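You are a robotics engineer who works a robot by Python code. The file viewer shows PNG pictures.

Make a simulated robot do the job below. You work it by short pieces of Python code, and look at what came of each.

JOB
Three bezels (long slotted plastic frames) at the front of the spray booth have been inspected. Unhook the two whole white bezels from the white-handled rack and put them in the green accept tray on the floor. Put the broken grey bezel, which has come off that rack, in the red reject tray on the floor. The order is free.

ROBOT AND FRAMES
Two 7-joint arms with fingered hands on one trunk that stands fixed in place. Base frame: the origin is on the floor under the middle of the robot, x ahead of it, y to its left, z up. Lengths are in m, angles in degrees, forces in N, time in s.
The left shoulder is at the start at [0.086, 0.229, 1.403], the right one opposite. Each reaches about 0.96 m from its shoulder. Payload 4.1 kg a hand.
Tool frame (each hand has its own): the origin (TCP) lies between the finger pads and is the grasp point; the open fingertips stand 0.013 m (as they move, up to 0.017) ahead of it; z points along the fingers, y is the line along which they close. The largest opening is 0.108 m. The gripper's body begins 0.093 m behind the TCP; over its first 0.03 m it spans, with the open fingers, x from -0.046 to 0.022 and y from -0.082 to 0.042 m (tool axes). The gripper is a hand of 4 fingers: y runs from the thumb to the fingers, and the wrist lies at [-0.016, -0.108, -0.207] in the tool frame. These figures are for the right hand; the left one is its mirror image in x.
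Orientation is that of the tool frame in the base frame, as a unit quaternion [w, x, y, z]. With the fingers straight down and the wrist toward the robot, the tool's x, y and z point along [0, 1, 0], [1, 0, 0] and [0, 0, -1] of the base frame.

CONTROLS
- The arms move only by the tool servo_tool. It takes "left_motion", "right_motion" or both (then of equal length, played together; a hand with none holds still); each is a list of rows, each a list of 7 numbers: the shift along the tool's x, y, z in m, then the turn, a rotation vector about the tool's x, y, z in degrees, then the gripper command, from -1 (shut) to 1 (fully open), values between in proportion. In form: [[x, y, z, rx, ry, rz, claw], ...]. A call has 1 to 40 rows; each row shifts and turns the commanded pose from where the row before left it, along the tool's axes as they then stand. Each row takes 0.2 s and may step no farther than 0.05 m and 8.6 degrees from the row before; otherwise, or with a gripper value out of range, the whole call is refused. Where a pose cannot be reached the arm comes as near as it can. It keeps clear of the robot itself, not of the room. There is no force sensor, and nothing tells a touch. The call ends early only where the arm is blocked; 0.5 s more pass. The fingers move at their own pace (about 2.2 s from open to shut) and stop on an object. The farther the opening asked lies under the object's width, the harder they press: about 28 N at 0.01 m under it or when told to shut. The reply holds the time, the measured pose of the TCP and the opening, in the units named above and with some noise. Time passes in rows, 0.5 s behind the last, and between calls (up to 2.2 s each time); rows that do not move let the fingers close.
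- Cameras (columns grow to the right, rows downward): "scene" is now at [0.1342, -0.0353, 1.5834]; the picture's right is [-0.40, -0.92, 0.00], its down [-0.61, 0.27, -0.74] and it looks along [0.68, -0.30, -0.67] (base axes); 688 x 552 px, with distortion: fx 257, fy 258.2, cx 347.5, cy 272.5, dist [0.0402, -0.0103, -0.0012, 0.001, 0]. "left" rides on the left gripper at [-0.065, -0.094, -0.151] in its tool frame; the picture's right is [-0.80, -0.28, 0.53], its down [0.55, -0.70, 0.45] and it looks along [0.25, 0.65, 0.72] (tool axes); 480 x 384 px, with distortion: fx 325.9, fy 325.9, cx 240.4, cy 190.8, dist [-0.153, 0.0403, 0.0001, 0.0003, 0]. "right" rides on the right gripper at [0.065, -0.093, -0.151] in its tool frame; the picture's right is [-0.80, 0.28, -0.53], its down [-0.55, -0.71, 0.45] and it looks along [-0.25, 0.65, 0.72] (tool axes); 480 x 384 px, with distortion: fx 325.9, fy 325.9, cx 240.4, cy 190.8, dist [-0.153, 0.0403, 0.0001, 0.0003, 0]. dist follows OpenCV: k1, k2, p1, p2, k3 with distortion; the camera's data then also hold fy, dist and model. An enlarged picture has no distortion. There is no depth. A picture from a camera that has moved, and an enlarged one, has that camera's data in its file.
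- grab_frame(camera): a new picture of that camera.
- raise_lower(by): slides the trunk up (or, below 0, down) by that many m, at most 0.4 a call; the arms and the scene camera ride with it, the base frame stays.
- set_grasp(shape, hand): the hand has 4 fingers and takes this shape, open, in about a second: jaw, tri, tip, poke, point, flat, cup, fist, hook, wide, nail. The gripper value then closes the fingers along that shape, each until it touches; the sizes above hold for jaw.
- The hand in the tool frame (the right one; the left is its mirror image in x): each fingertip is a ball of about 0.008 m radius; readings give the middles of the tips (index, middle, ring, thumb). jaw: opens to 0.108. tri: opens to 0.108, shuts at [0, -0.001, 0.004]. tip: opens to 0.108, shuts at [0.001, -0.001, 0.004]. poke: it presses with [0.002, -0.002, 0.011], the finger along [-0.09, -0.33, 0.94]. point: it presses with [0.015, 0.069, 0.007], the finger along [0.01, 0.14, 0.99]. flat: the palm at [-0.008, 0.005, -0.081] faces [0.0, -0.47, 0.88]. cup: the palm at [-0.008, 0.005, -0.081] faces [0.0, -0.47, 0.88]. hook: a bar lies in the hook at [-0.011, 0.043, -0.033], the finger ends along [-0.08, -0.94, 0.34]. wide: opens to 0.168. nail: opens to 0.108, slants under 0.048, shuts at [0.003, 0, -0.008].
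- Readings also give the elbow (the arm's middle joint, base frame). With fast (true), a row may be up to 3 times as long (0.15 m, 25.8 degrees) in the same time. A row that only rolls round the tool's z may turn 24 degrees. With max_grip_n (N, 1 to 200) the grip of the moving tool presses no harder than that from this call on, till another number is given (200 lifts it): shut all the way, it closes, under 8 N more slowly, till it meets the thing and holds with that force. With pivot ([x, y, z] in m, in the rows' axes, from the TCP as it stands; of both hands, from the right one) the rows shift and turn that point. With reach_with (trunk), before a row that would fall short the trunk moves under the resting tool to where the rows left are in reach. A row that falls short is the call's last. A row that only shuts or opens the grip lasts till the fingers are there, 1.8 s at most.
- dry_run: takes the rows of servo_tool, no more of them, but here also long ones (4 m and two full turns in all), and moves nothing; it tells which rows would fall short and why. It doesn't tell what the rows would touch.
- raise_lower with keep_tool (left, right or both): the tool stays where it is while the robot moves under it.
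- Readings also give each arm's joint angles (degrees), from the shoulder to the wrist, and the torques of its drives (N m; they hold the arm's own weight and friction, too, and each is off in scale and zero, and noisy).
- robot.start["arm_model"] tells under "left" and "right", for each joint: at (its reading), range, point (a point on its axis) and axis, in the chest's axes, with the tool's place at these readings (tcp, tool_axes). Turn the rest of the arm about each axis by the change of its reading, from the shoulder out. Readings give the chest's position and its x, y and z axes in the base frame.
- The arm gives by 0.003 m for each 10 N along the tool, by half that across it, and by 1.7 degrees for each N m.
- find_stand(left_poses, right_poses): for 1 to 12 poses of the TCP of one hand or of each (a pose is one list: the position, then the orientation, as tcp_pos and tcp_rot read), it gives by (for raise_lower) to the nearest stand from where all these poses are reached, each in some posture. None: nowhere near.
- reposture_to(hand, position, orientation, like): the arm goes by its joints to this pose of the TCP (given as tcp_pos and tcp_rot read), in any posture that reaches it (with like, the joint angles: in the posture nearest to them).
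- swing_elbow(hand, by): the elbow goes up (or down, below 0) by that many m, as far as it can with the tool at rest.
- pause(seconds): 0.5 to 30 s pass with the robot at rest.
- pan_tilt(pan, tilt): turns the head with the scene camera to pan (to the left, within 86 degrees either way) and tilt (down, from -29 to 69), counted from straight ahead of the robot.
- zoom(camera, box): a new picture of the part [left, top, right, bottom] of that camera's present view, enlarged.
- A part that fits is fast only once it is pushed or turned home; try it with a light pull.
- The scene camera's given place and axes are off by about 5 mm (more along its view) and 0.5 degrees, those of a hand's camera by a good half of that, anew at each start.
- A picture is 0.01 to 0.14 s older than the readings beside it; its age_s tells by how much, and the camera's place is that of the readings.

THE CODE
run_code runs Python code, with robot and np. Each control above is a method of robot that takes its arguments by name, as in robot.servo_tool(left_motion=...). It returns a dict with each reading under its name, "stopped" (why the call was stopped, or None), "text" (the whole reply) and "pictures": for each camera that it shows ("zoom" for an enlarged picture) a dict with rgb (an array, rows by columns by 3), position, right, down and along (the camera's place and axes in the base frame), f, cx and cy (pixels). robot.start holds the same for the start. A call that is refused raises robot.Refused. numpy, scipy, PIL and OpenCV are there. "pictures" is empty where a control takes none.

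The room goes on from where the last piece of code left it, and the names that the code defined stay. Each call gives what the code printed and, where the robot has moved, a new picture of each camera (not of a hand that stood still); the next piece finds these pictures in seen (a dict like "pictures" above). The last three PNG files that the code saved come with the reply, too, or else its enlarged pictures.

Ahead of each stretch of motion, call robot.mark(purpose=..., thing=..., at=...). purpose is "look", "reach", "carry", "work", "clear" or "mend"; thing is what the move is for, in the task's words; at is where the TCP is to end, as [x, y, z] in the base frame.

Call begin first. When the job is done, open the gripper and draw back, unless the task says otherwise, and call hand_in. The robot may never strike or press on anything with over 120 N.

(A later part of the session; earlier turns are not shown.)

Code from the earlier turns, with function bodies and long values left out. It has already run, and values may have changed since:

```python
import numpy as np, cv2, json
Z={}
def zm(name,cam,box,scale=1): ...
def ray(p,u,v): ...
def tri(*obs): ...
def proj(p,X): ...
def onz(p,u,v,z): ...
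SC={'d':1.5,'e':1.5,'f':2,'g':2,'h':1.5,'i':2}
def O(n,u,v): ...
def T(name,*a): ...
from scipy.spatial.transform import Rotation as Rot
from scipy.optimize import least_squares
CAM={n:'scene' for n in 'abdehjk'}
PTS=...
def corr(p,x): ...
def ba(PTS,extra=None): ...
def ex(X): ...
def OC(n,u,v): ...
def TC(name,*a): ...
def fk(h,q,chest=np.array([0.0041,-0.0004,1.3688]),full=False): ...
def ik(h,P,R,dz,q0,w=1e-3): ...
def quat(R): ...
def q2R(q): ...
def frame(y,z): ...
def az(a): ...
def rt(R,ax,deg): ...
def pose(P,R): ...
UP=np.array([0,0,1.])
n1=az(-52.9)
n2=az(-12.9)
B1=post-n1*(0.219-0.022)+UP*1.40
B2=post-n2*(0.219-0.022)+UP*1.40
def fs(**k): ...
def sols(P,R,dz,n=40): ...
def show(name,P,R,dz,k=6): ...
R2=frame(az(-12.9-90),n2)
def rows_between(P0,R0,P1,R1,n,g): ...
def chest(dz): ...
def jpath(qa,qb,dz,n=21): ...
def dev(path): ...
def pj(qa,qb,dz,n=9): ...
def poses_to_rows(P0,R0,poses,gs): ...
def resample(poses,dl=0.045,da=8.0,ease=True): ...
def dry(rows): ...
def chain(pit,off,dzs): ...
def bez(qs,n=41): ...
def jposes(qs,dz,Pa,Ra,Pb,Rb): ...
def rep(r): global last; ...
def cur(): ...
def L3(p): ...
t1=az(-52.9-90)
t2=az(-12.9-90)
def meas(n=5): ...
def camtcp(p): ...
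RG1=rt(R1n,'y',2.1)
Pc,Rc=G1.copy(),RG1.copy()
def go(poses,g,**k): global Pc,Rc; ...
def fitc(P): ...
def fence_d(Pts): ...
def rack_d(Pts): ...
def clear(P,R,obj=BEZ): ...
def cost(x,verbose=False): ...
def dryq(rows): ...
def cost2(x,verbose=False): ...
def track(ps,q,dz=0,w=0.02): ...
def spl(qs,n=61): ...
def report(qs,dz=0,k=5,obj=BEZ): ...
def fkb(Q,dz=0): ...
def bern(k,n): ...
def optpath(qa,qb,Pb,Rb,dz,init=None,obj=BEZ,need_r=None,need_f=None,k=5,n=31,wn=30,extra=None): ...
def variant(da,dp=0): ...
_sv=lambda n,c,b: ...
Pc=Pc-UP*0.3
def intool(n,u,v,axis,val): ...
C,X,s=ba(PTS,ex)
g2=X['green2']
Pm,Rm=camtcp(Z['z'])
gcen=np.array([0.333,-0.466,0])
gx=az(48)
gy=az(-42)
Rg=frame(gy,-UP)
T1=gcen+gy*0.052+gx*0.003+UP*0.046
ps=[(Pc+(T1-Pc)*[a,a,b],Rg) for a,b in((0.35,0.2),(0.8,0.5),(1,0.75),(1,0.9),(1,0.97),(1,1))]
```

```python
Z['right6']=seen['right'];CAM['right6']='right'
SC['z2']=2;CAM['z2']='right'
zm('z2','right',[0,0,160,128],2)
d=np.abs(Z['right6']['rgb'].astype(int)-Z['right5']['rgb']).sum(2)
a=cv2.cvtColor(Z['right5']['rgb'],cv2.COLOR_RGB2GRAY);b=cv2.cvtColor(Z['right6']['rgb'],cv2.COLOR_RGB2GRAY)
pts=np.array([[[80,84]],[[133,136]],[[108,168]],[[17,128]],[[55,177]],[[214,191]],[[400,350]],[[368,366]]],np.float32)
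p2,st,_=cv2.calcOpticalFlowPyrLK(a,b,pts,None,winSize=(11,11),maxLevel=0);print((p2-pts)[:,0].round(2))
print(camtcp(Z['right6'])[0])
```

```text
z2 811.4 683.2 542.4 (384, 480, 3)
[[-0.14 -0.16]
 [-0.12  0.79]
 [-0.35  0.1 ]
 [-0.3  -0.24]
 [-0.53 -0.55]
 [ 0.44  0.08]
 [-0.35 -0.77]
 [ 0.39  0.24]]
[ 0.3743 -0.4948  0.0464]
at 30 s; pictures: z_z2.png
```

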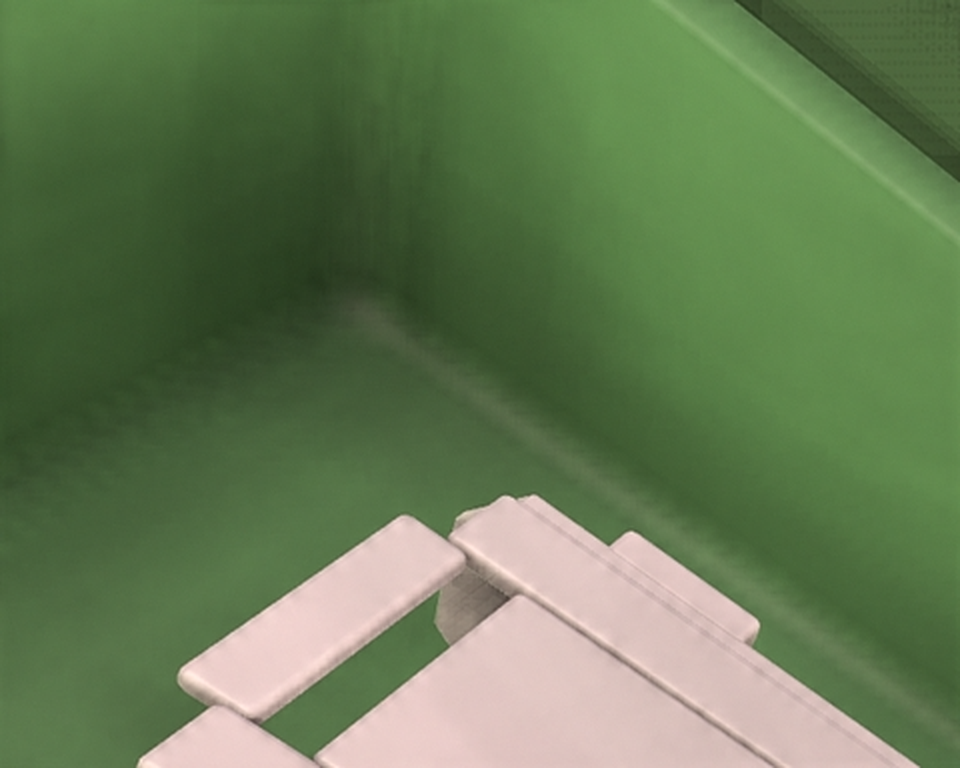

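```python
TC('floor corner',('z2',355,295),('x',207,85))
TC('floor corner+scene',('z2',355,295),('x',207,85),('y',212,152))
print(tri(O('z2',355,295),O('x',207,85)))
```

```text
floor corner [ 0.5643 -0.4215  0.0048] [0.0005 0.0005]
floor corner+scene [ 0.5643 -0.4214  0.0045] [0.0004 0.0006 0.0005]
(array([ 0.5722, -0.4225,  0.0025]), [0.00010587874805151874, 0.0001058787480515801])
at 30 s; pictures: none, as the robot has not moved
```

```python
T1=T1-UP*0.003
robot.mark(purpose='clear',thing='left white bezel',at=L3(T1+UP*0.12-gy*0.03))
ps=[(T1,Rg),(T1,Rg),(T1,Rg)]+[(T1+UP*h-gy*b,Rg) for h,b in((0.012,0),(0.04,0),(0.075,0.005),(0.105,0.02),(0.12,0.03))]
r=go(ps,[-1,-1,0.574]+[0.574]*5)
```

```text
stopped: None
t 33.5 tcp [0.3487, -0.475, 0.1663] [-0.001, 0.914, 0.407, 0.001] w 0.0862
q [-23.9, 14.6, 0.3, 105.7, -12.1, -55.0, 49.1] elbow [-0.0628, -0.3296, 0.4202] chest [0.0013, -0.0006, 0.7682]
tq [2.42, 8.32, 2.74, 11.67, -0.93, 0.58, 0.39]
cmd [ 0.3514 -0.4785  0.163 ] cam tcp None
at 34 s; pictures: scene, right
```

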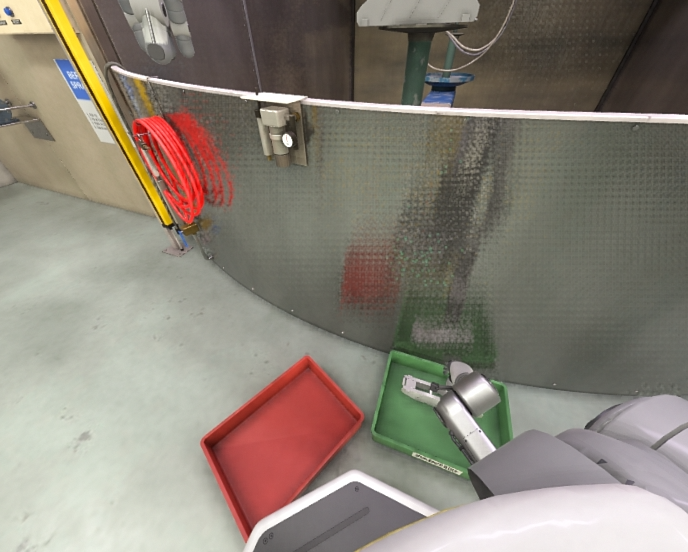

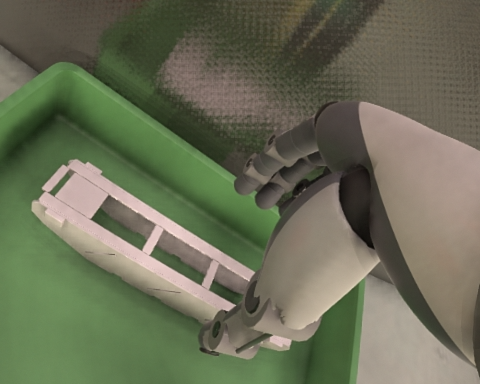

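```python
for n in X:
    if n[:2]=='B2': print(n,X[n],'lat %.4f depth %.4f'%((X[n]-B2)@t2,(X[n]-B2)@n2))
    if n in('B1 plate top R','B1 plate top L','B1 tab rear top','B1 c2 tR','B1 c2 tL'): print(n,X[n],'lat %.4f depth %.4f'%((X[n]-B1)@t1,(X[n]-B1)@n1))
qn=np.array(last['right_joint angles'])
RG2=rt(R2,'y',2.1);G2=B2+t2*0.007+n2*0.001+UP*0.004
Ppre2=G2-n2*0.09
NOOBJ=np.zeros((1,3))
plans={}
for dz in (-0.25,-0.3,-0.35):
    qb,e=ik('right',Ppre2,RG2,dz,np.array([80,20,20,105,-45,-80,90.]))
    nr=np.minimum(0.045+0.012*np.arange(31)[::-1],0.09)
    qs,c,ctrl=optpath(qn,qb,Ppre2,RG2,dz,obj=NOOBJ,need_r=nr,need_f=np.full(31,0.08),wn=15);print(dz,c,ik('right',G2+UP*0.03,RG2,dz,qs[-1])[0].round());report(qs,dz,10,NOOBJ);plans[dz]=qs
```

```text
B1 tab rear top [ 0.7205 -0.4114  1.5185] lat 0.0308 depth -0.0061
B1 plate top R [ 0.7248 -0.3933  1.5206] lat 0.0164 depth -0.0180
B1 plate top L [ 0.7471 -0.3756  1.5208] lat -0.0120 depth -0.0186
B1 c2 tR [ 0.7289 -0.3961  1.3769] lat 0.0149 depth -0.0132
B1 c2 tL [ 0.7515 -0.3784  1.3769] lat -0.0138 depth -0.0137
B2 tab ft [ 0.661  -0.4839  1.5181] lat -0.0229 depth -0.0202
B2 tab fb [ 0.6614 -0.4845  1.5029] lat -0.0225 depth -0.0196
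B2 tab rb [ 0.6715 -0.4866  1.5038] lat -0.0227 depth -0.0093
B2 tab rt [ 0.6711 -0.4865  1.5186] lat -0.0228 depth -0.0098
B2 rib1a [ 0.7015 -0.4973  1.4777] lat -0.0189 depth 0.0222
B2 rib1b [ 0.67   -0.4902  1.4535] lat -0.0189 depth -0.0100
B2 rib2a [ 0.7033 -0.4971  1.4125] lat -0.0195 depth 0.0240
B2 rib2b [ 0.6726 -0.4912  1.3885] lat -0.0185 depth -0.0072
B2 rib3a [ 0.7057 -0.4989  1.3474] lat -0.0184 depth 0.0267
B2 rib3b [ 0.6748 -0.492   1.3235] lat -0.0182 depth -0.0050
B2 lowplate tL [ 0.6661 -0.5038  1.3104] lat -0.0047 depth -0.0108
B2 lowplate tR [ 0.6606 -0.5314  1.3095] lat 0.0234 depth -0.0100
B2 lowplate bL [ 0.6669 -0.5044  1.2771] lat -0.0044 depth -0.0099
B2 lowplate bR [ 0.6609 -0.5311  1.2773] lat 0.0230 depth -0.0098
-0.25 1.8867675203196248 [ 74.  27.  17.  94. -37. -84.  99.]
[ 0.36 -0.48  0.52] [ 0.01  0.   -1.  ] [-24.  15.   0. 106. -12. -55.  49.] [0.469 0.074]
[ 0.33 -0.48  0.67] [ 0.47 -0.13 -0.87] [-39.   7.   7. 124. -23. -29.  56.] [0.415 0.092]
[ 0.33 -0.51  0.84] [ 0.85 -0.1  -0.52] [-43.   6.  20. 132. -16.  -4.  63.] [0.337 0.082]
[ 0.38 -0.56  0.98] [ 0.99 -0.01 -0.16] [-29.  12.  32. 133.  -6.  -4.  72.] [0.296 0.088]
[ 0.48 -0.58  1.12] [ 1.   -0.02  0.06] [ -0.  20.  34. 133.  -7. -29.  80.] [0.182 0.15 ]
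[ 0.54 -0.55  1.26] [ 0.98 -0.15  0.11] [ 34.  23.  27. 132. -22. -67.  85.] [0.094 0.298]
[ 0.59 -0.5   1.4 ] [ 0.97 -0.22  0.04] [ 70.  25.  17. 113. -37. -95.  90.] [0.057 0.466]
-0.3 8.937740591016361 [ 78.  36.   7.  89. -29. -89. 106.]
[ 0.36 -0.48  0.47] [ 0.01  0.   -1.  ] [-24.  15.   0. 106. -12. -55.  49.] [0.508 0.074]
[ 0.32 -0.4   0.59] [ 0.04  0.1  -0.99] [-33.  16.  -3. 134.  -5. -71.  46.] [0.456 0.147]
[ 0.5  -0.53  0.7 ] [ 0.27 -0.   -0.96] [ -9.  30.   9. 121.   6. -71.  47.] [0.249 0.   ]
[ 0.61 -0.67  0.96] [ 0.68 -0.06 -0.73] [ 16.  41.  26. 109.  11. -71.  56.] [0.092 0.074]
[ 0.58 -0.68  1.15] [ 0.92 -0.11 -0.38] [ 30.  43.  34. 115.   5. -78.  70.] [0.123 0.209]
[ 0.54 -0.58  1.23] [ 0.98 -0.14 -0.11] [ 41.  37.  27. 129. -11. -92.  84.] [0.093 0.281]
[ 0.59 -0.5   1.4 ] [ 0.97 -0.22  0.04] [  73.   36.    9.  108.  -29. -102.   98.] [0.057 0.466]
-0.35 1.9289633831178656 [ 90.  26.  21.  79. -42. -79.  94.]
[ 0.36 -0.48  0.42] [ 0.01  0.   -1.  ] [-24.  15.   0. 106. -12. -55.  49.] [0.55  0.074]
[ 0.39 -0.42  0.59] [ 0.   -0.18 -0.98] [-16.  12.  -8. 129. -29. -89.  48.] [0.405 0.082]
[ 0.44 -0.37  0.75] [ 0.23 -0.44 -0.87] [   1.    7.  -18.  133.  -60. -102.   50.] [0.304 0.079]
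[ 0.49 -0.36  0.9 ] [ 0.52 -0.52 -0.68] [  19.    6.  -16.  133.  -73. -103.   55.] [0.212 0.093]
[ 0.53 -0.39  1.05] [ 0.76 -0.46 -0.46] [  41.    9.   -3.  130.  -65. -101.   61.] [0.173 0.135]
[ 0.56 -0.45  1.22] [ 0.92 -0.34 -0.21] [ 64.  16.  12. 121. -52. -99.  68.] [0.092 0.273]
[ 0.59 -0.5   1.4 ] [ 0.97 -0.22  0.04] [ 87.  23.  22.  99. -43. -91.  83.] [0.057 0.466]
at 34 s; pictures: none, as the robot has not moved
```

```python
def fitctrl(qs,k=5):
    return np.linalg.lstsq(bern(k,len(qs)),np.array(qs),rcond=None)[0]
dz=-0.3
q6pen=lambda Q,P,R,pts: 0.03*np.maximum(Q[:,5]+30,0)+0.03*np.maximum(-98-Q[:,5],0)
qs,c,ctrl=optpath(qn,qb,Ppre2,RG2,dz,init=fitctrl(plans[-0.35])[1:],obj=NOOBJ,need_r=nr,need_f=np.minimum(0.07+0.006*np.arange(31),0.1),wn=15,extra=q6pen);print(c);report(qs,dz,5,NOOBJ)
Pm=(camtcp(seen['right'])[0]+cur()[0])/2;print(Pm,Pc)
Pc=Pm.copy()
psB2=resample(jposes(qs,dz,Pc+UP*0.3,Rc,Ppre2,RG2))
print(len(psB2),np.round(np.array([clear(*p,NOOBJ) for p in psB2]).min(0),3))
print(np.round([t[0] for t in track(psB2,qn,dz)])[::3])
dry(poses_to_rows(Pc+UP*0.3,Rc,psB2+[(G2,RG2),(G2+UP*0.03,RG2),(G2+UP*0.03-n2*0.07,RG2)],0.574));
```

```text
1.918240189553034
[ 0.36 -0.48  0.47] [ 0.01  0.   -1.  ] [-24.  15.   0. 106. -12. -55.  49.] [0.508 0.074]
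[ 0.37 -0.44  0.56] [-0.03 -0.02 -1.  ] [-21.  14.  -3. 121. -14. -76.  48.] [0.431 0.086]
[ 0.39 -0.4   0.63] [-0.02 -0.18 -0.98] [-16.  13. -11. 129. -29. -89.  46.] [0.381 0.098]
[ 0.41 -0.37  0.71] [ 0.08 -0.35 -0.93] [-10.  10. -19. 132. -46. -96.  46.] [0.346 0.1  ]
[ 0.43 -0.35  0.78] [ 0.23 -0.47 -0.85] [ -3.   8. -24. 133. -61. -99.  47.] [0.293 0.099]
[ 0.46 -0.34  0.86] [ 0.39 -0.53 -0.75] [  5.   7. -25. 133. -70. -99.  50.] [0.243 0.095]
[ 0.49 -0.34  0.93] [ 0.53 -0.55 -0.65] [ 14.   7. -21. 133. -73. -98.  54.] [0.207 0.127]
[ 0.52 -0.36  1.  ] [ 0.65 -0.52 -0.55] [ 24.   8. -14. 132. -70. -97.  58.] [0.186 0.147]
[ 0.54 -0.39  1.08] [ 0.76 -0.47 -0.45] [ 35.   9.  -6. 132. -65. -96.  62.] [0.17  0.152]
[ 0.55 -0.42  1.16] [ 0.86 -0.4  -0.33] [ 45.  12.   3. 130. -58. -96.  66.] [0.113 0.204]
[ 0.56 -0.44  1.24] [ 0.92 -0.33 -0.2 ] [ 57.  14.  11. 126. -51. -96.  70.] [0.091 0.282]
[ 0.57 -0.47  1.32] [ 0.96 -0.28 -0.08] [ 68.  18.  17. 118. -46. -95.  75.] [0.084 0.372]
[ 0.59 -0.5   1.4 ] [ 0.97 -0.22  0.04] [ 80.  21.  22. 106. -42. -91.  83.] [0.057 0.466]
[ 0.3493 -0.4755  0.1658] [ 0.3514 -0.4785  0.163 ]
24 [0.057 0.079]
[[-24.  15.   0. 110. -11. -60.  49.]
 [-19.  13.  -7. 128. -23. -85.  45.]
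 [-10.   8. -20. 133. -51. -96.  45.]
 [  3.   5. -24. 133. -70. -97.  49.]
 [ 19.   5. -17. 133. -73. -96.  55.]
 [ 36.   8.  -3. 132. -64. -95.  62.]
 [ 54.  13.  10. 127. -53. -95.  68.]
 [ 72.  18.  19. 115. -45. -93.  76.]]
27 rows: every row is in reach
at 34 s; pictures: scene
```

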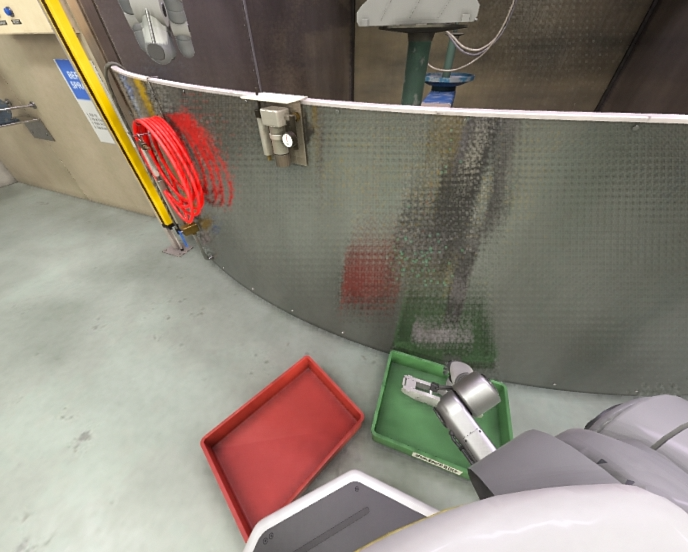

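```python
robot.mark(purpose='reach',thing='right white bezel',at=L3(Ppre2))
r=robot.raise_lower(by=0.3);rep(r);Pc=Pc+UP*0.3
if not r['stopped'] and np.linalg.norm(cur()[0]-Pc)<0.01:
    r=go(psB2,0.574)
    SC.update({'s2':2,'u2':2});CAM.update(s2='right',u2='right')
    zm('s2','right',[0,140,200,300],2)
    zm('u2','right',[120,230,380,384],2)
```

```text
stopped: None
t 37.8 tcp [0.3506, -0.4759, 0.4645] [-0.001, 0.914, 0.407, 0.001] w 0.0862
q [-24.0, 14.9, 0.2, 105.8, -11.9, -55.1, 49.2] elbow [-0.0636, -0.3298, 0.7158] chest [0.0017, -0.0018, 1.0662]
tq [1.08, 8.13, 2.75, 12.58, -0.89, 0.55, 0.43]
stopped: None
t 43.6 tcp [0.5894, -0.4987, 1.4053] [0.079, 0.689, -0.078, 0.716] w 0.0862
q [79.8, 21.4, 22.3, 106.4, -41.8, -91.3, 83.1] elbow [0.4714, -0.2839, 1.0626] chest [0.0047, -0.0007, 1.0704]
tq [29.44, 7.77, -1.09, 0.0, 0.14, 1.11, 0.27]
cmd [ 0.5873 -0.4978  1.404 ] cam tcp None
s2 692.5 566.1 122.5 (384, 480, 3)
u2 555.1 221.5 3.7 (384, 480, 3)
at 44 s; pictures: scene, right, left, z_s2.png, z_u2.png
```

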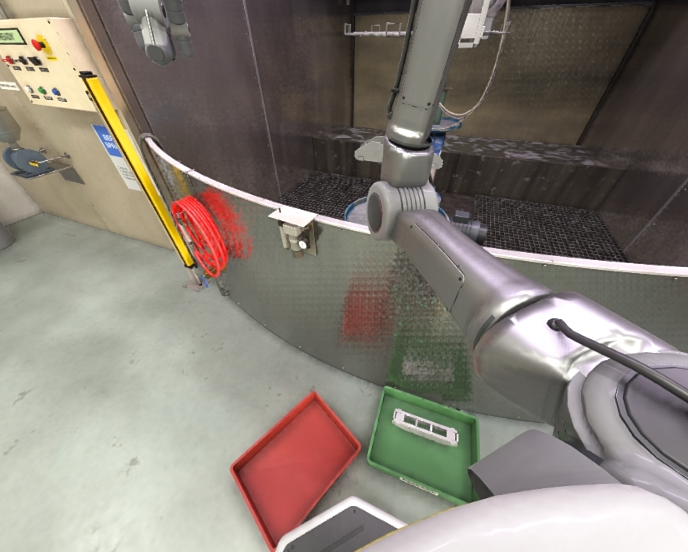

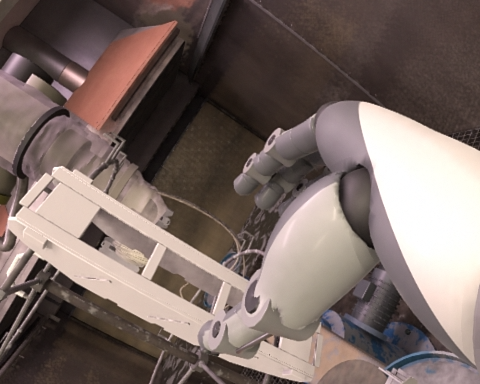

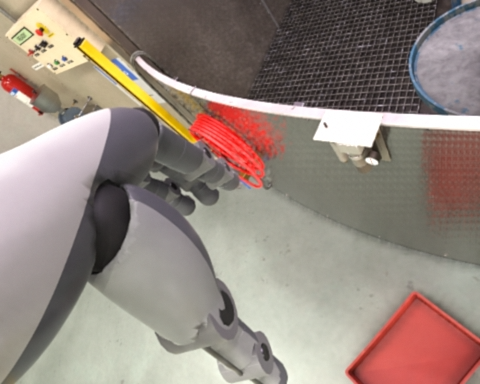

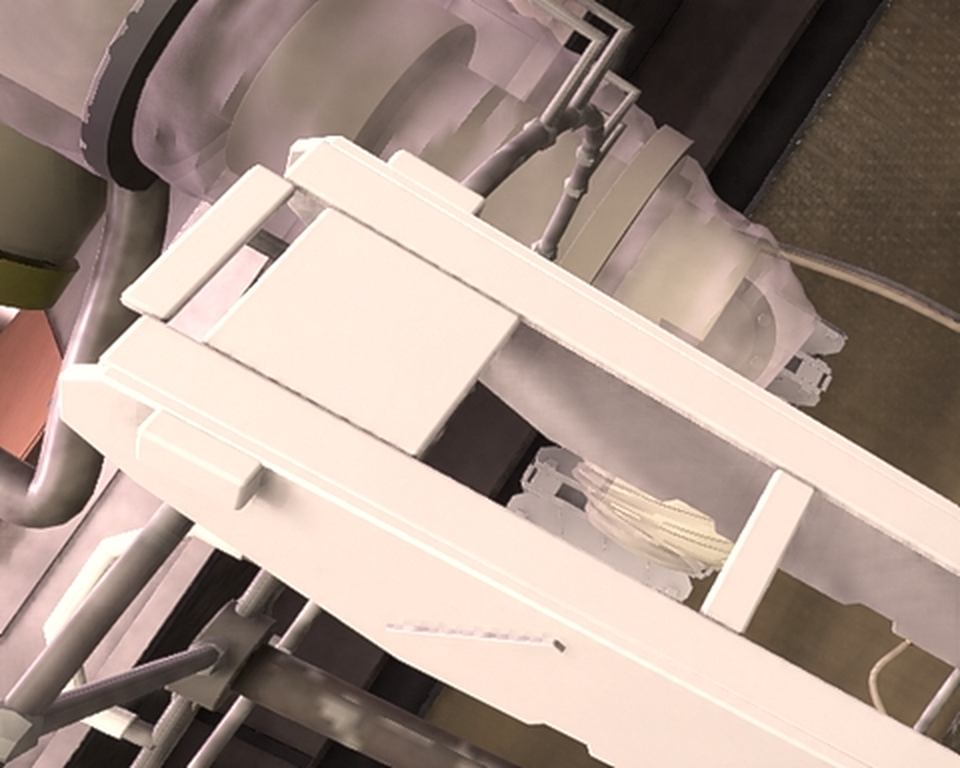

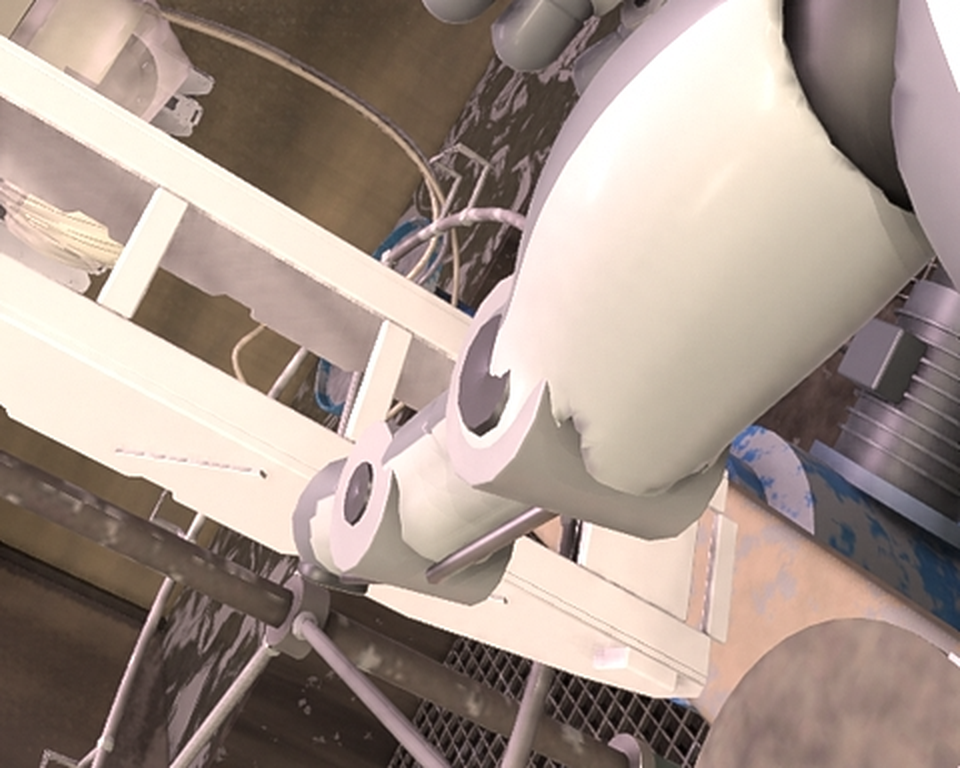

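```python
Z['right7']=seen['right'];CAM['right7']='right'
ctr=(X['B1 c1 tR']+X['B1 c1 tL']+X['B1 c2 bR']+X['B1 c2 bL'])/4
PG1,RG1m=camtcp(Z['right2'])
M={n[3:]:RG1.T@(X[n]-ctr) for n in X if n[:2]=='B1'}
print('B1 centre in the tool at grasp',RG1m.T@(ctr-PG1))
obs2=[('plate top R','s2',329,209),('plate top L','s2',205,340),('plate bot R','s2',518,318),('plate bot L','s2',416,455),('bar R','s2',261,166),('bar L','s2',123,299),
('c1 tR','s2',779,469),('c1 bR','s2',812,487),('c1 tL','s2',702,611),('c1 bL','s2',743,632),('c2 tR','u2',386,320),('c2 bR','u2',411,334),('lowplate bL','u2',685,621),('lowbar bL','u2',724,642)]
obs2s=[('plate top L','e',419,472),('plate top R','e',604,462),('plate bot L','e',355,751),('plate bot R','e',537,743),('bar L','e',438,357),('bar R','e',629,353),('c1 tL','q',648,371),('c1 tR','q',715,367),('c2 tL','p',829,106),('c2 tR','p',939,98),('lowplate bL','p',745,497)]
def fitpose(obs,P0_,R0_):
    def res(x):
        R=R0_@Rot.from_rotvec(x[3:]).as_matrix();r=[]
        for n,im,u,v in obs:
            p,uu,vv=OC(im,u,v);r+=list((proj(p,x[:3]+R@M[n])[0]-[uu,vv])/p['f']*1000)
        return np.array(r)
    s=least_squares(res,np.r_[P0_,0,0,0],x_scale=0.01);return s.x[:3],R0_@Rot.from_rotvec(s.x[3:]).as_matrix(),np.degrees(s.x[3:]),np.abs(s.fun).max()
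Pm,Rm=camtcp(Z['right7']);print(Pm,cur()[0],np.degrees(Rot.from_matrix(Rc.T@Rm).as_rotvec()))
for o in (obs2,obs2+obs2s):
    c2,Rb,ang,e=fitpose(o,G2,RG2);print(c2,ang,e,'in tool',Rc.T@(c2-Pm))
```

```text
B1 centre in the tool at grasp [-0.0006  0.0029 -0.0144]
[ 0.588  -0.4998  1.4048] [ 0.5894 -0.4987  1.4053] [ 0.0088 -0.0175  0.1676]
[ 0.6593 -0.5157  1.4033] [-0.213   0.0644 -0.4269] 2.0227789746499782 in tool [-0.0041 -0.0004  0.0729]
[ 0.6593 -0.5157  1.4033] [-0.1245  0.0558 -0.4575] 2.1442981578301334 in tool [-0.0042 -0.0004  0.0729]
at 44 s; pictures: none, as the robot has not moved
```

```python
Pc=Pm.copy()
G2=Pm+Rc@np.array([-0.002,-0.001,0.0885])
ps=[(G2-RG2[:,2]*d,RG2) for d in (0.07,0.04,0.015,0,0,0)]
robot.mark(purpose='reach',thing='right white bezel',at=L3(G2))
r=go(ps,[.574]*5+[-1],max_grip_n=15);print(r['right_fingertips'])
if not r['stopped'] and 0.043<r['right_gripper_width']<0.049:
    ax=RG2[:,0]
    robot.mark(purpose='work',thing='right white bezel (unhook)',at=L3(G2+ax*0.028))
    r=go([(G2+ax*d,RG2) for d in (0.006,0.014,0.022,0.028)],-1)
    SC['q3']=1.5;CAM['q3']='scene'
    zm('q3','scene',[335,0,525,80],1.5)
    zm('s3','right',[0,60,240,330],2)
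```

```text
stopped: None
t 47.2 tcp [0.6748, -0.517, 1.4064] [0.079, 0.689, -0.078, 0.716] w 0.0448
q [79.6, 22.1, 22.3, 90.8, -41.8, -79.8, 93.5] elbow [0.471, -0.2904, 1.0574] chest [0.0044, -0.0003, 1.0673]
tq [32.25, 10.03, -1.37, 2.73, -0.09, 1.31, 0.34]
cmd [ 0.6745 -0.5186  1.406 ] cam tcp None
[[0.0085, 0.0283, 0.005], [-0.0084, 0.0289, 0.0032], [-0.029, 0.0289, 0.0012], [-0.0023, -0.0338, 0.0034]]
stopped: None
t 49.3 tcp [0.6735, -0.5176, 1.4352] [0.079, 0.689, -0.078, 0.716] w 0.0443
q [83.4, 23.5, 22.0, 87.2, -41.9, -80.1, 93.1] elbow [0.4749, -0.2908, 1.0883] chest [0.0046, -0.0004, 1.0673]
tq [33.3, 10.05, -1.38, 2.77, -0.08, 1.31, 0.35]
cmd [ 0.6735 -0.5183  1.434 ] cam tcp None
q3 960.9 46.1 1025.4 (548, 688, 3)
s3 414.8 355.0 185.7 (384, 480, 3)
at 49 s; pictures: scene, right, z_q3.png, z_s3.png
```

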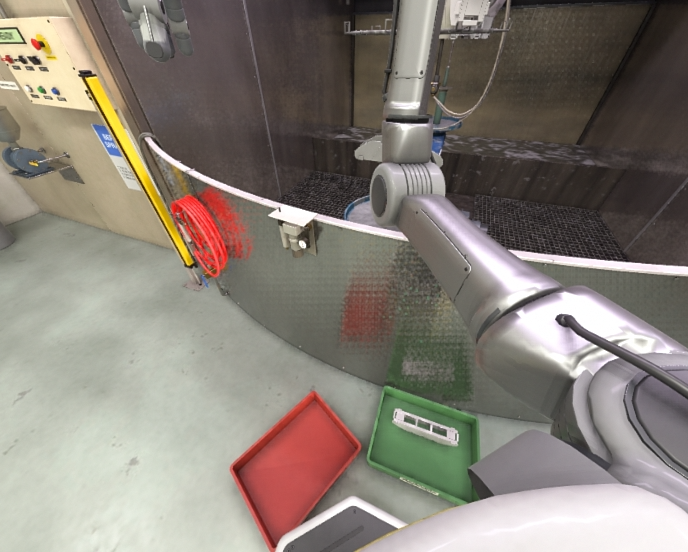

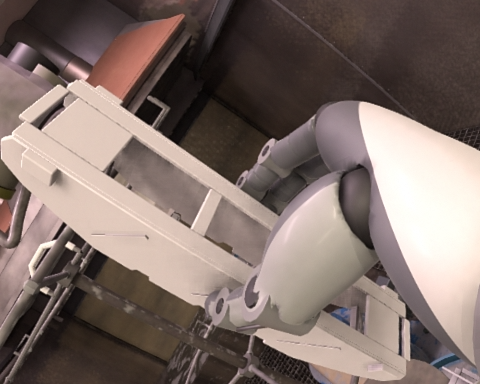

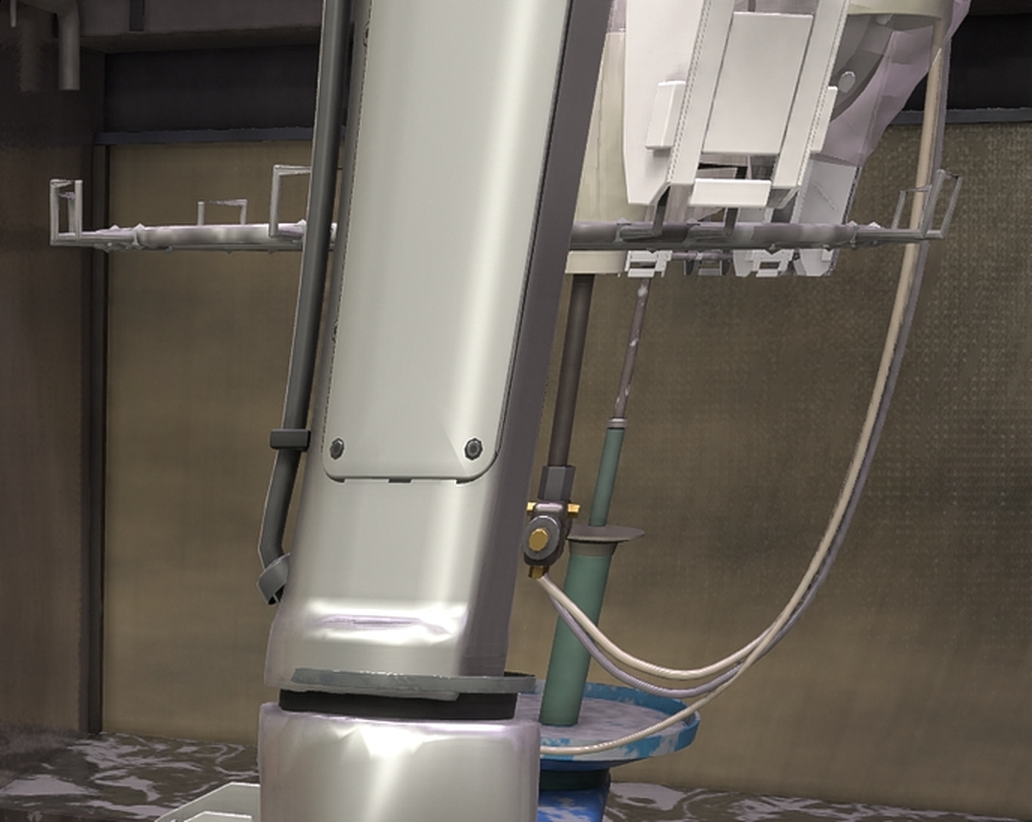

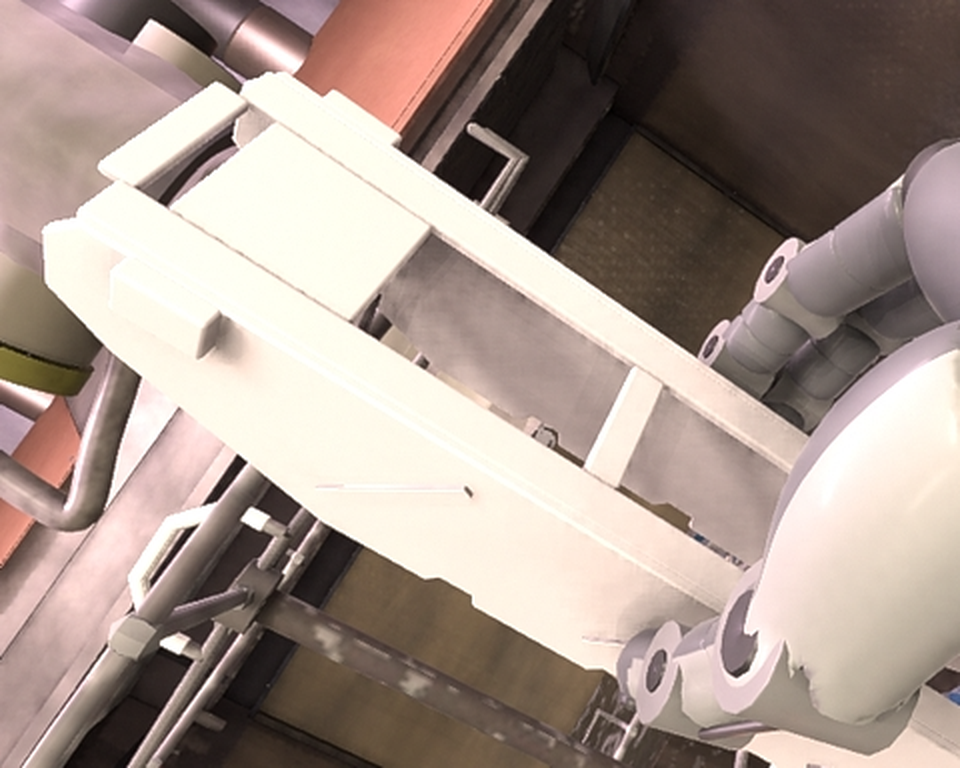

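```python
Z['right8']=seen['right'];CAM['right8']='right'
BEZ=np.array([[x,y,z] for x in(-0.14,0,0.135) for y in(-0.03,0.03) for z in(-0.02,0.04)])
qn=np.array(last['right_joint angles']);dz=-0.3
Pout=Pc-n2*0.065
qout,e=ik('right',Pout,Rc,dz,qn)
T2=gcen-gy*0.058+gx*0.003+UP*0.043
Pg2=T2+UP*(0.3+0.11)
qpl,e=ik('right',Pg2,Rg,dz,np.array([-30,15,0,110,-12,-55,50.]));print(qpl.round(),e)
init=fitctrl(qs[::-1])[1:]
q6pen=lambda Q,P,R,pts: 0.03*np.maximum(Q[:,5]+25,0)+0.03*np.maximum(-100-Q[:,5],0)
qs2,c,ctrl=optpath(qout,qpl,Pg2,Rg,dz,init=init,obj=BEZ,need_f=np.full(31,0.085),wn=15,extra=q6pen);print(c);report(qs2,dz,5,BEZ)
ps=[(Pc-n2*d,Rc) for d in(0.01,0.03,0.05)]+resample([(Pc-n2*0.05,Rc)]+jposes(qs2,dz,Pout,Rc,Pg2,Rg))
print([tuple(np.round(clear(*p,BEZ),3).tolist()) for p in ps])
print(np.round([t[0] for t in track(ps,qn,dz)])[::3])
dry(poses_to_rows(Pc,Rc,ps+[(Pg2-UP*0.11,Rg)],-1));
```

```text
[-33.   9.  -3. 109. -20. -50.  52.] 1.6700507505074038e-06
1.8022225831374656
[ 0.61 -0.5   1.43] [ 0.97 -0.22  0.04] [ 83.  23.  22.  98. -42. -88.  85.] [0.    0.408]
[ 0.58 -0.45  1.35] [ 0.96 -0.28 -0.01] [ 71.  16.  16. 114. -49. -92.  80.] [0.039 0.32 ]
[ 0.57 -0.41  1.26] [ 0.94 -0.34 -0.08] [ 59.  11.   7. 123. -58. -93.  78.] [0.064 0.231]
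[ 0.55 -0.37  1.18] [ 0.91 -0.38 -0.16] [ 46.   7.  -2. 128. -65. -92.  78.] [0.086 0.154]
[ 0.54 -0.35  1.09] [ 0.88 -0.4  -0.25] [ 33.   5. -10. 131. -70. -90.  80.] [0.114 0.103]
[ 0.53 -0.34  1.01] [ 0.85 -0.39 -0.36] [ 19.   5. -16. 133. -72. -88.  82.] [0.173 0.083]
[ 0.51 -0.33  0.92] [ 0.8  -0.36 -0.48] [  6.   7. -21. 133. -70. -85.  84.] [0.178 0.089]
[ 0.48 -0.34  0.84] [ 0.72 -0.32 -0.62] [ -6.  10. -23. 132. -66. -82.  86.] [0.217 0.081]
[ 0.45 -0.35  0.75] [ 0.61 -0.26 -0.75] [-16.  15. -24. 131. -60. -78.  88.] [0.297 0.094]
[ 0.41 -0.37  0.67] [ 0.48 -0.19 -0.86] [-24.  19. -23. 128. -52. -72.  90.] [0.371 0.107]
[ 0.37 -0.38  0.6 ] [ 0.34 -0.12 -0.93] [-30.  24. -22. 124. -43. -67.  90.] [0.444 0.121]
[ 0.33 -0.4   0.53] [ 0.19 -0.05 -0.98] [-32.  29. -22. 117. -34. -61.  89.] [0.497 0.136]
[ 0.29 -0.42  0.45] [ 0. -0. -1.] [-32.  34. -24. 109. -24. -56.  85.] [0.564 0.156]
[(0.0, 0.411), (0.0, 0.41), (0.0, 0.409), (0.0, 0.403), (0.023, 0.366), (0.036, 0.328), (0.048, 0.289), (0.059, 0.249), (0.07, 0.21), (0.08, 0.173), (0.09, 0.14), (0.101, 0.113), (0.128, 0.098), (0.166, 0.085), (0.171, 0.086), (0.175, 0.096), (0.182, 0.086), (0.2, 0.086), (0.231, 0.083), (0.269, 0.09), (0.309, 0.096), (0.345, 0.102), (0.383, 0.109), (0.424, 0.117), (0.454, 0.124), (0.482, 0.132), (0.513, 0.14), (0.546, 0.15), (0.564, 0.156)]
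[[ 83.  23.  22.  89. -42. -81.  92.]
 [ 83.  22.  22. 100. -42. -89.  85.]
 [ 67.  14.  13. 118. -52. -93.  80.]
 [ 50.   8.   1. 127. -63. -92.  78.]
 [ 29.   5. -12. 132. -71. -90.  80.]
 [  9.   7. -20. 133. -71. -86.  84.]
 [ -8.  12. -24. 132. -65. -81.  87.]
 [-22.  18. -24. 129. -55. -75.  90.]
 [-30.  26. -22. 123. -41. -66.  90.]
 [-32.  33. -23. 111. -26. -57.  87.]]
30 rows: every row is in reach
at 49 s; pictures: scene
```

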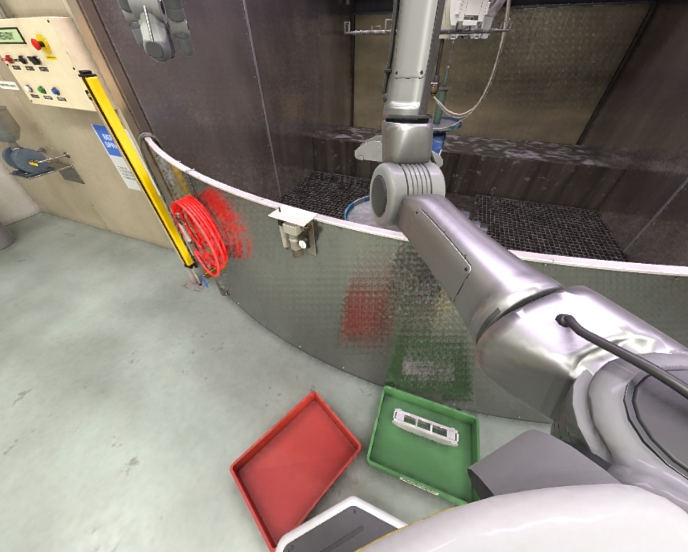

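```python
robot.mark(purpose='carry',thing='right white bezel',at=L3(T2))
r=go(ps,-1)
if not r['stopped'] and np.linalg.norm(cur()[0]-Pc)<0.01 and r['right_gripper_width']>0.042:
    _sv('G2','scene',[350,130,450,210]);_sv('rack2','scene',[335,0,525,80])
    r=robot.raise_lower(by=-0.3);rep(r);Pc=Pc-UP*0.3
    zm('z','right',[0,0,480,384],2)
```

```text
stopped: None
t 56.4 tcp [0.2912, -0.424, 0.454] [-0.002, 0.913, 0.408, 0.003] w 0.0446
q [-29.6, 38.8, -28.5, 108.7, -23.8, -57.4, 92.0] elbow [-0.0926, -0.4562, 0.7933] chest [0.0018, -0.0013, 1.067]
tq [-0.36, 10.35, 3.14, 10.0, -1.03, 0.08, 0.41]
cmd [ 0.2919 -0.425   0.453 ] cam tcp None
stopped: None
t 60.6 tcp [0.292, -0.4243, 0.1536] [-0.002, 0.913, 0.408, 0.003] w 0.0454
q [-29.3, 39.3, -29.0, 108.7, -23.7, -57.6, 92.5] elbow [-0.0951, -0.4601, 0.4971] chest [0.0018, -0.0018, 0.7675]
tq [-1.84, 11.94, 3.61, 10.69, -0.95, 0.2, 0.42]
z 285.6 240.6 190.7 (384, 480, 3)
at 61 s; pictures: scene, right, left, z_z.png
```

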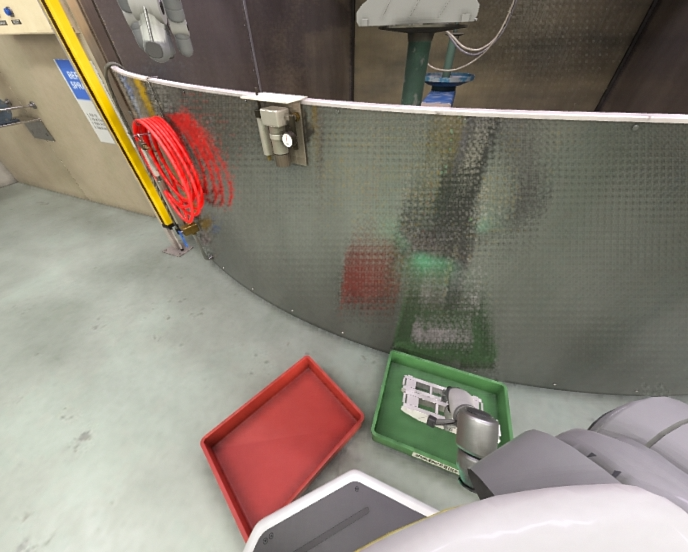

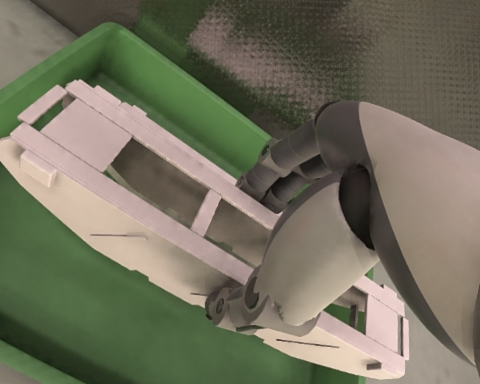

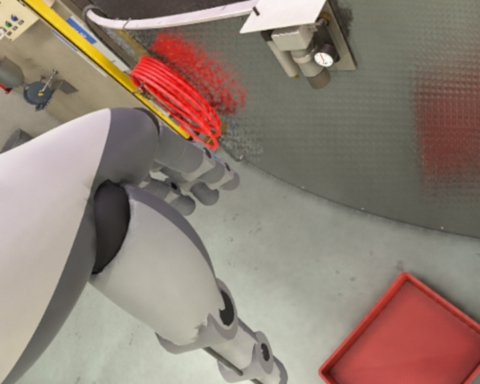

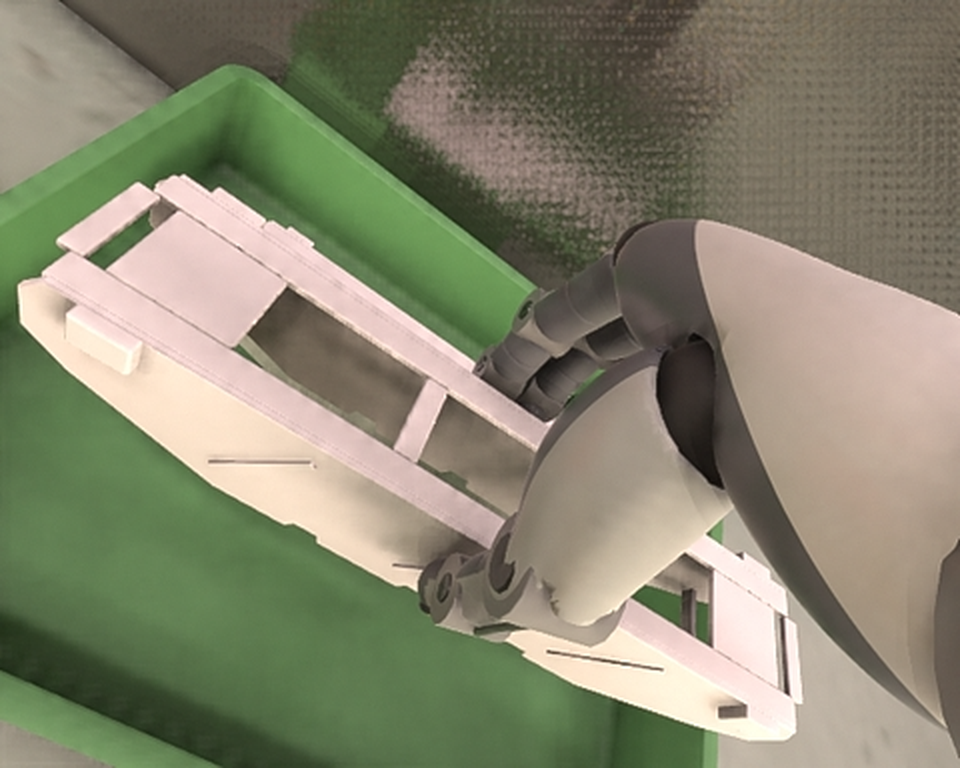

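```python
Pm=(camtcp(seen['right'])[0]+cur()[0])/2;print(Pm);Pc=Pm.copy()
T2=gcen-gy*0.057+gx*0.003+UP*0.042
ps=[(Pc+(T2-Pc)*[a,a,b],Rg) for a,b in((0.35,0.2),(0.8,0.5),(1,0.75),(1,0.9),(1,0.97),(1,1))]
if dry(poses_to_rows(Pc,Rc,ps,-1))['text'].startswith('every'):
    robot.mark(purpose='carry',thing='right white bezel',at=L3(T2))
    r=go(ps,-1)
    zm('y','scene',[360,340,520,468],1.5)
```

```text
[ 0.292  -0.4241  0.1534]
6 rows: every row is in reach
stopped: None
t 62.3 tcp [0.2921, -0.4264, 0.0421] [-0.002, 0.913, 0.408, 0.003] w 0.0449
q [-23.5, 30.8, -30.0, 83.6, -33.8, -42.8, 101.1] elbow [-0.0635, -0.4151, 0.4509] chest [0.0018, -0.0017, 0.7676]
tq [0.19, 9.85, 2.91, 8.43, -0.74, 0.05, 0.5]
cmd [ 0.2926 -0.4256  0.042 ] cam tcp None
y 1124.1 -52.8 -289.2 (548, 688, 3)
at 62 s; pictures: scene, right, z_y.png
```

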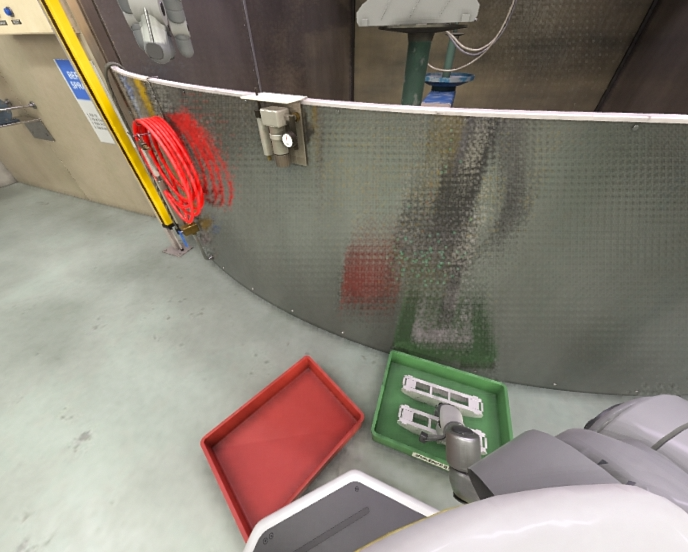

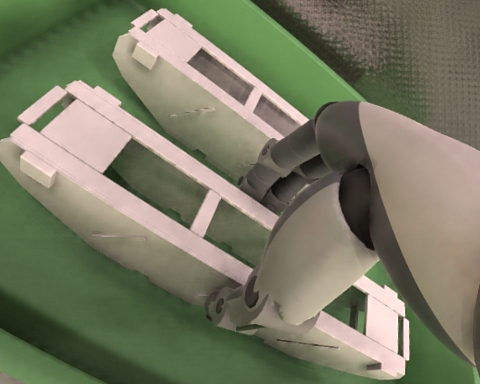

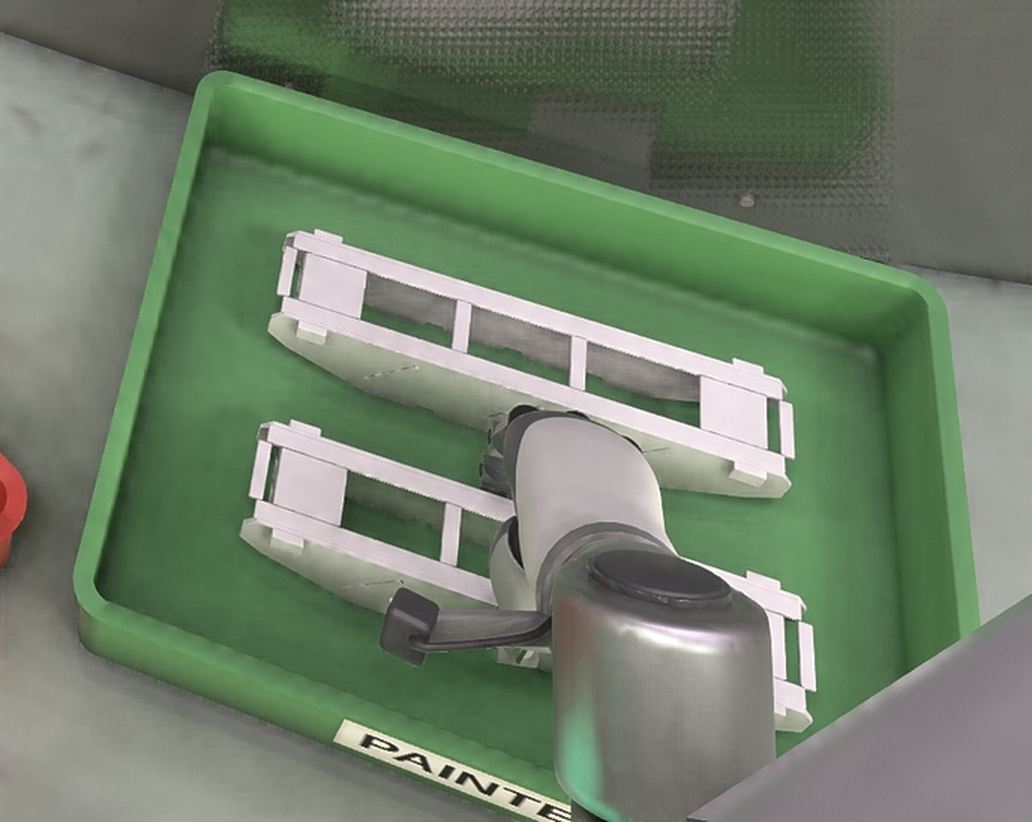

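```python
T2=T2-UP*0.002
robot.mark(purpose='clear',thing='right white bezel',at=L3(T2+UP*0.12))
ps=[(T2,Rg),(T2,Rg),(T2,Rg)]+[(T2+UP*h,Rg) for h in(0.012,0.04,0.075,0.105,0.12)]
r=go(ps,[-1,-1,0.3]+[0.3]*5)
```

```text
stopped: None
t 65.4 tcp [0.292, -0.4238, 0.1633] [-0.002, 0.913, 0.408, 0.003] w 0.0705
q [-29.8, 39.7, -28.4, 110.7, -22.8, -58.7, 91.5] elbow [-0.0949, -0.4619, 0.4978] chest [0.0015, 0.0001, 0.7674]
tq [-0.84, 11.08, 3.28, 9.31, -0.94, 0.0, 0.41]
cmd [ 0.2926 -0.4256  0.16  ] cam tcp None
at 65 s; pictures: scene, right
```

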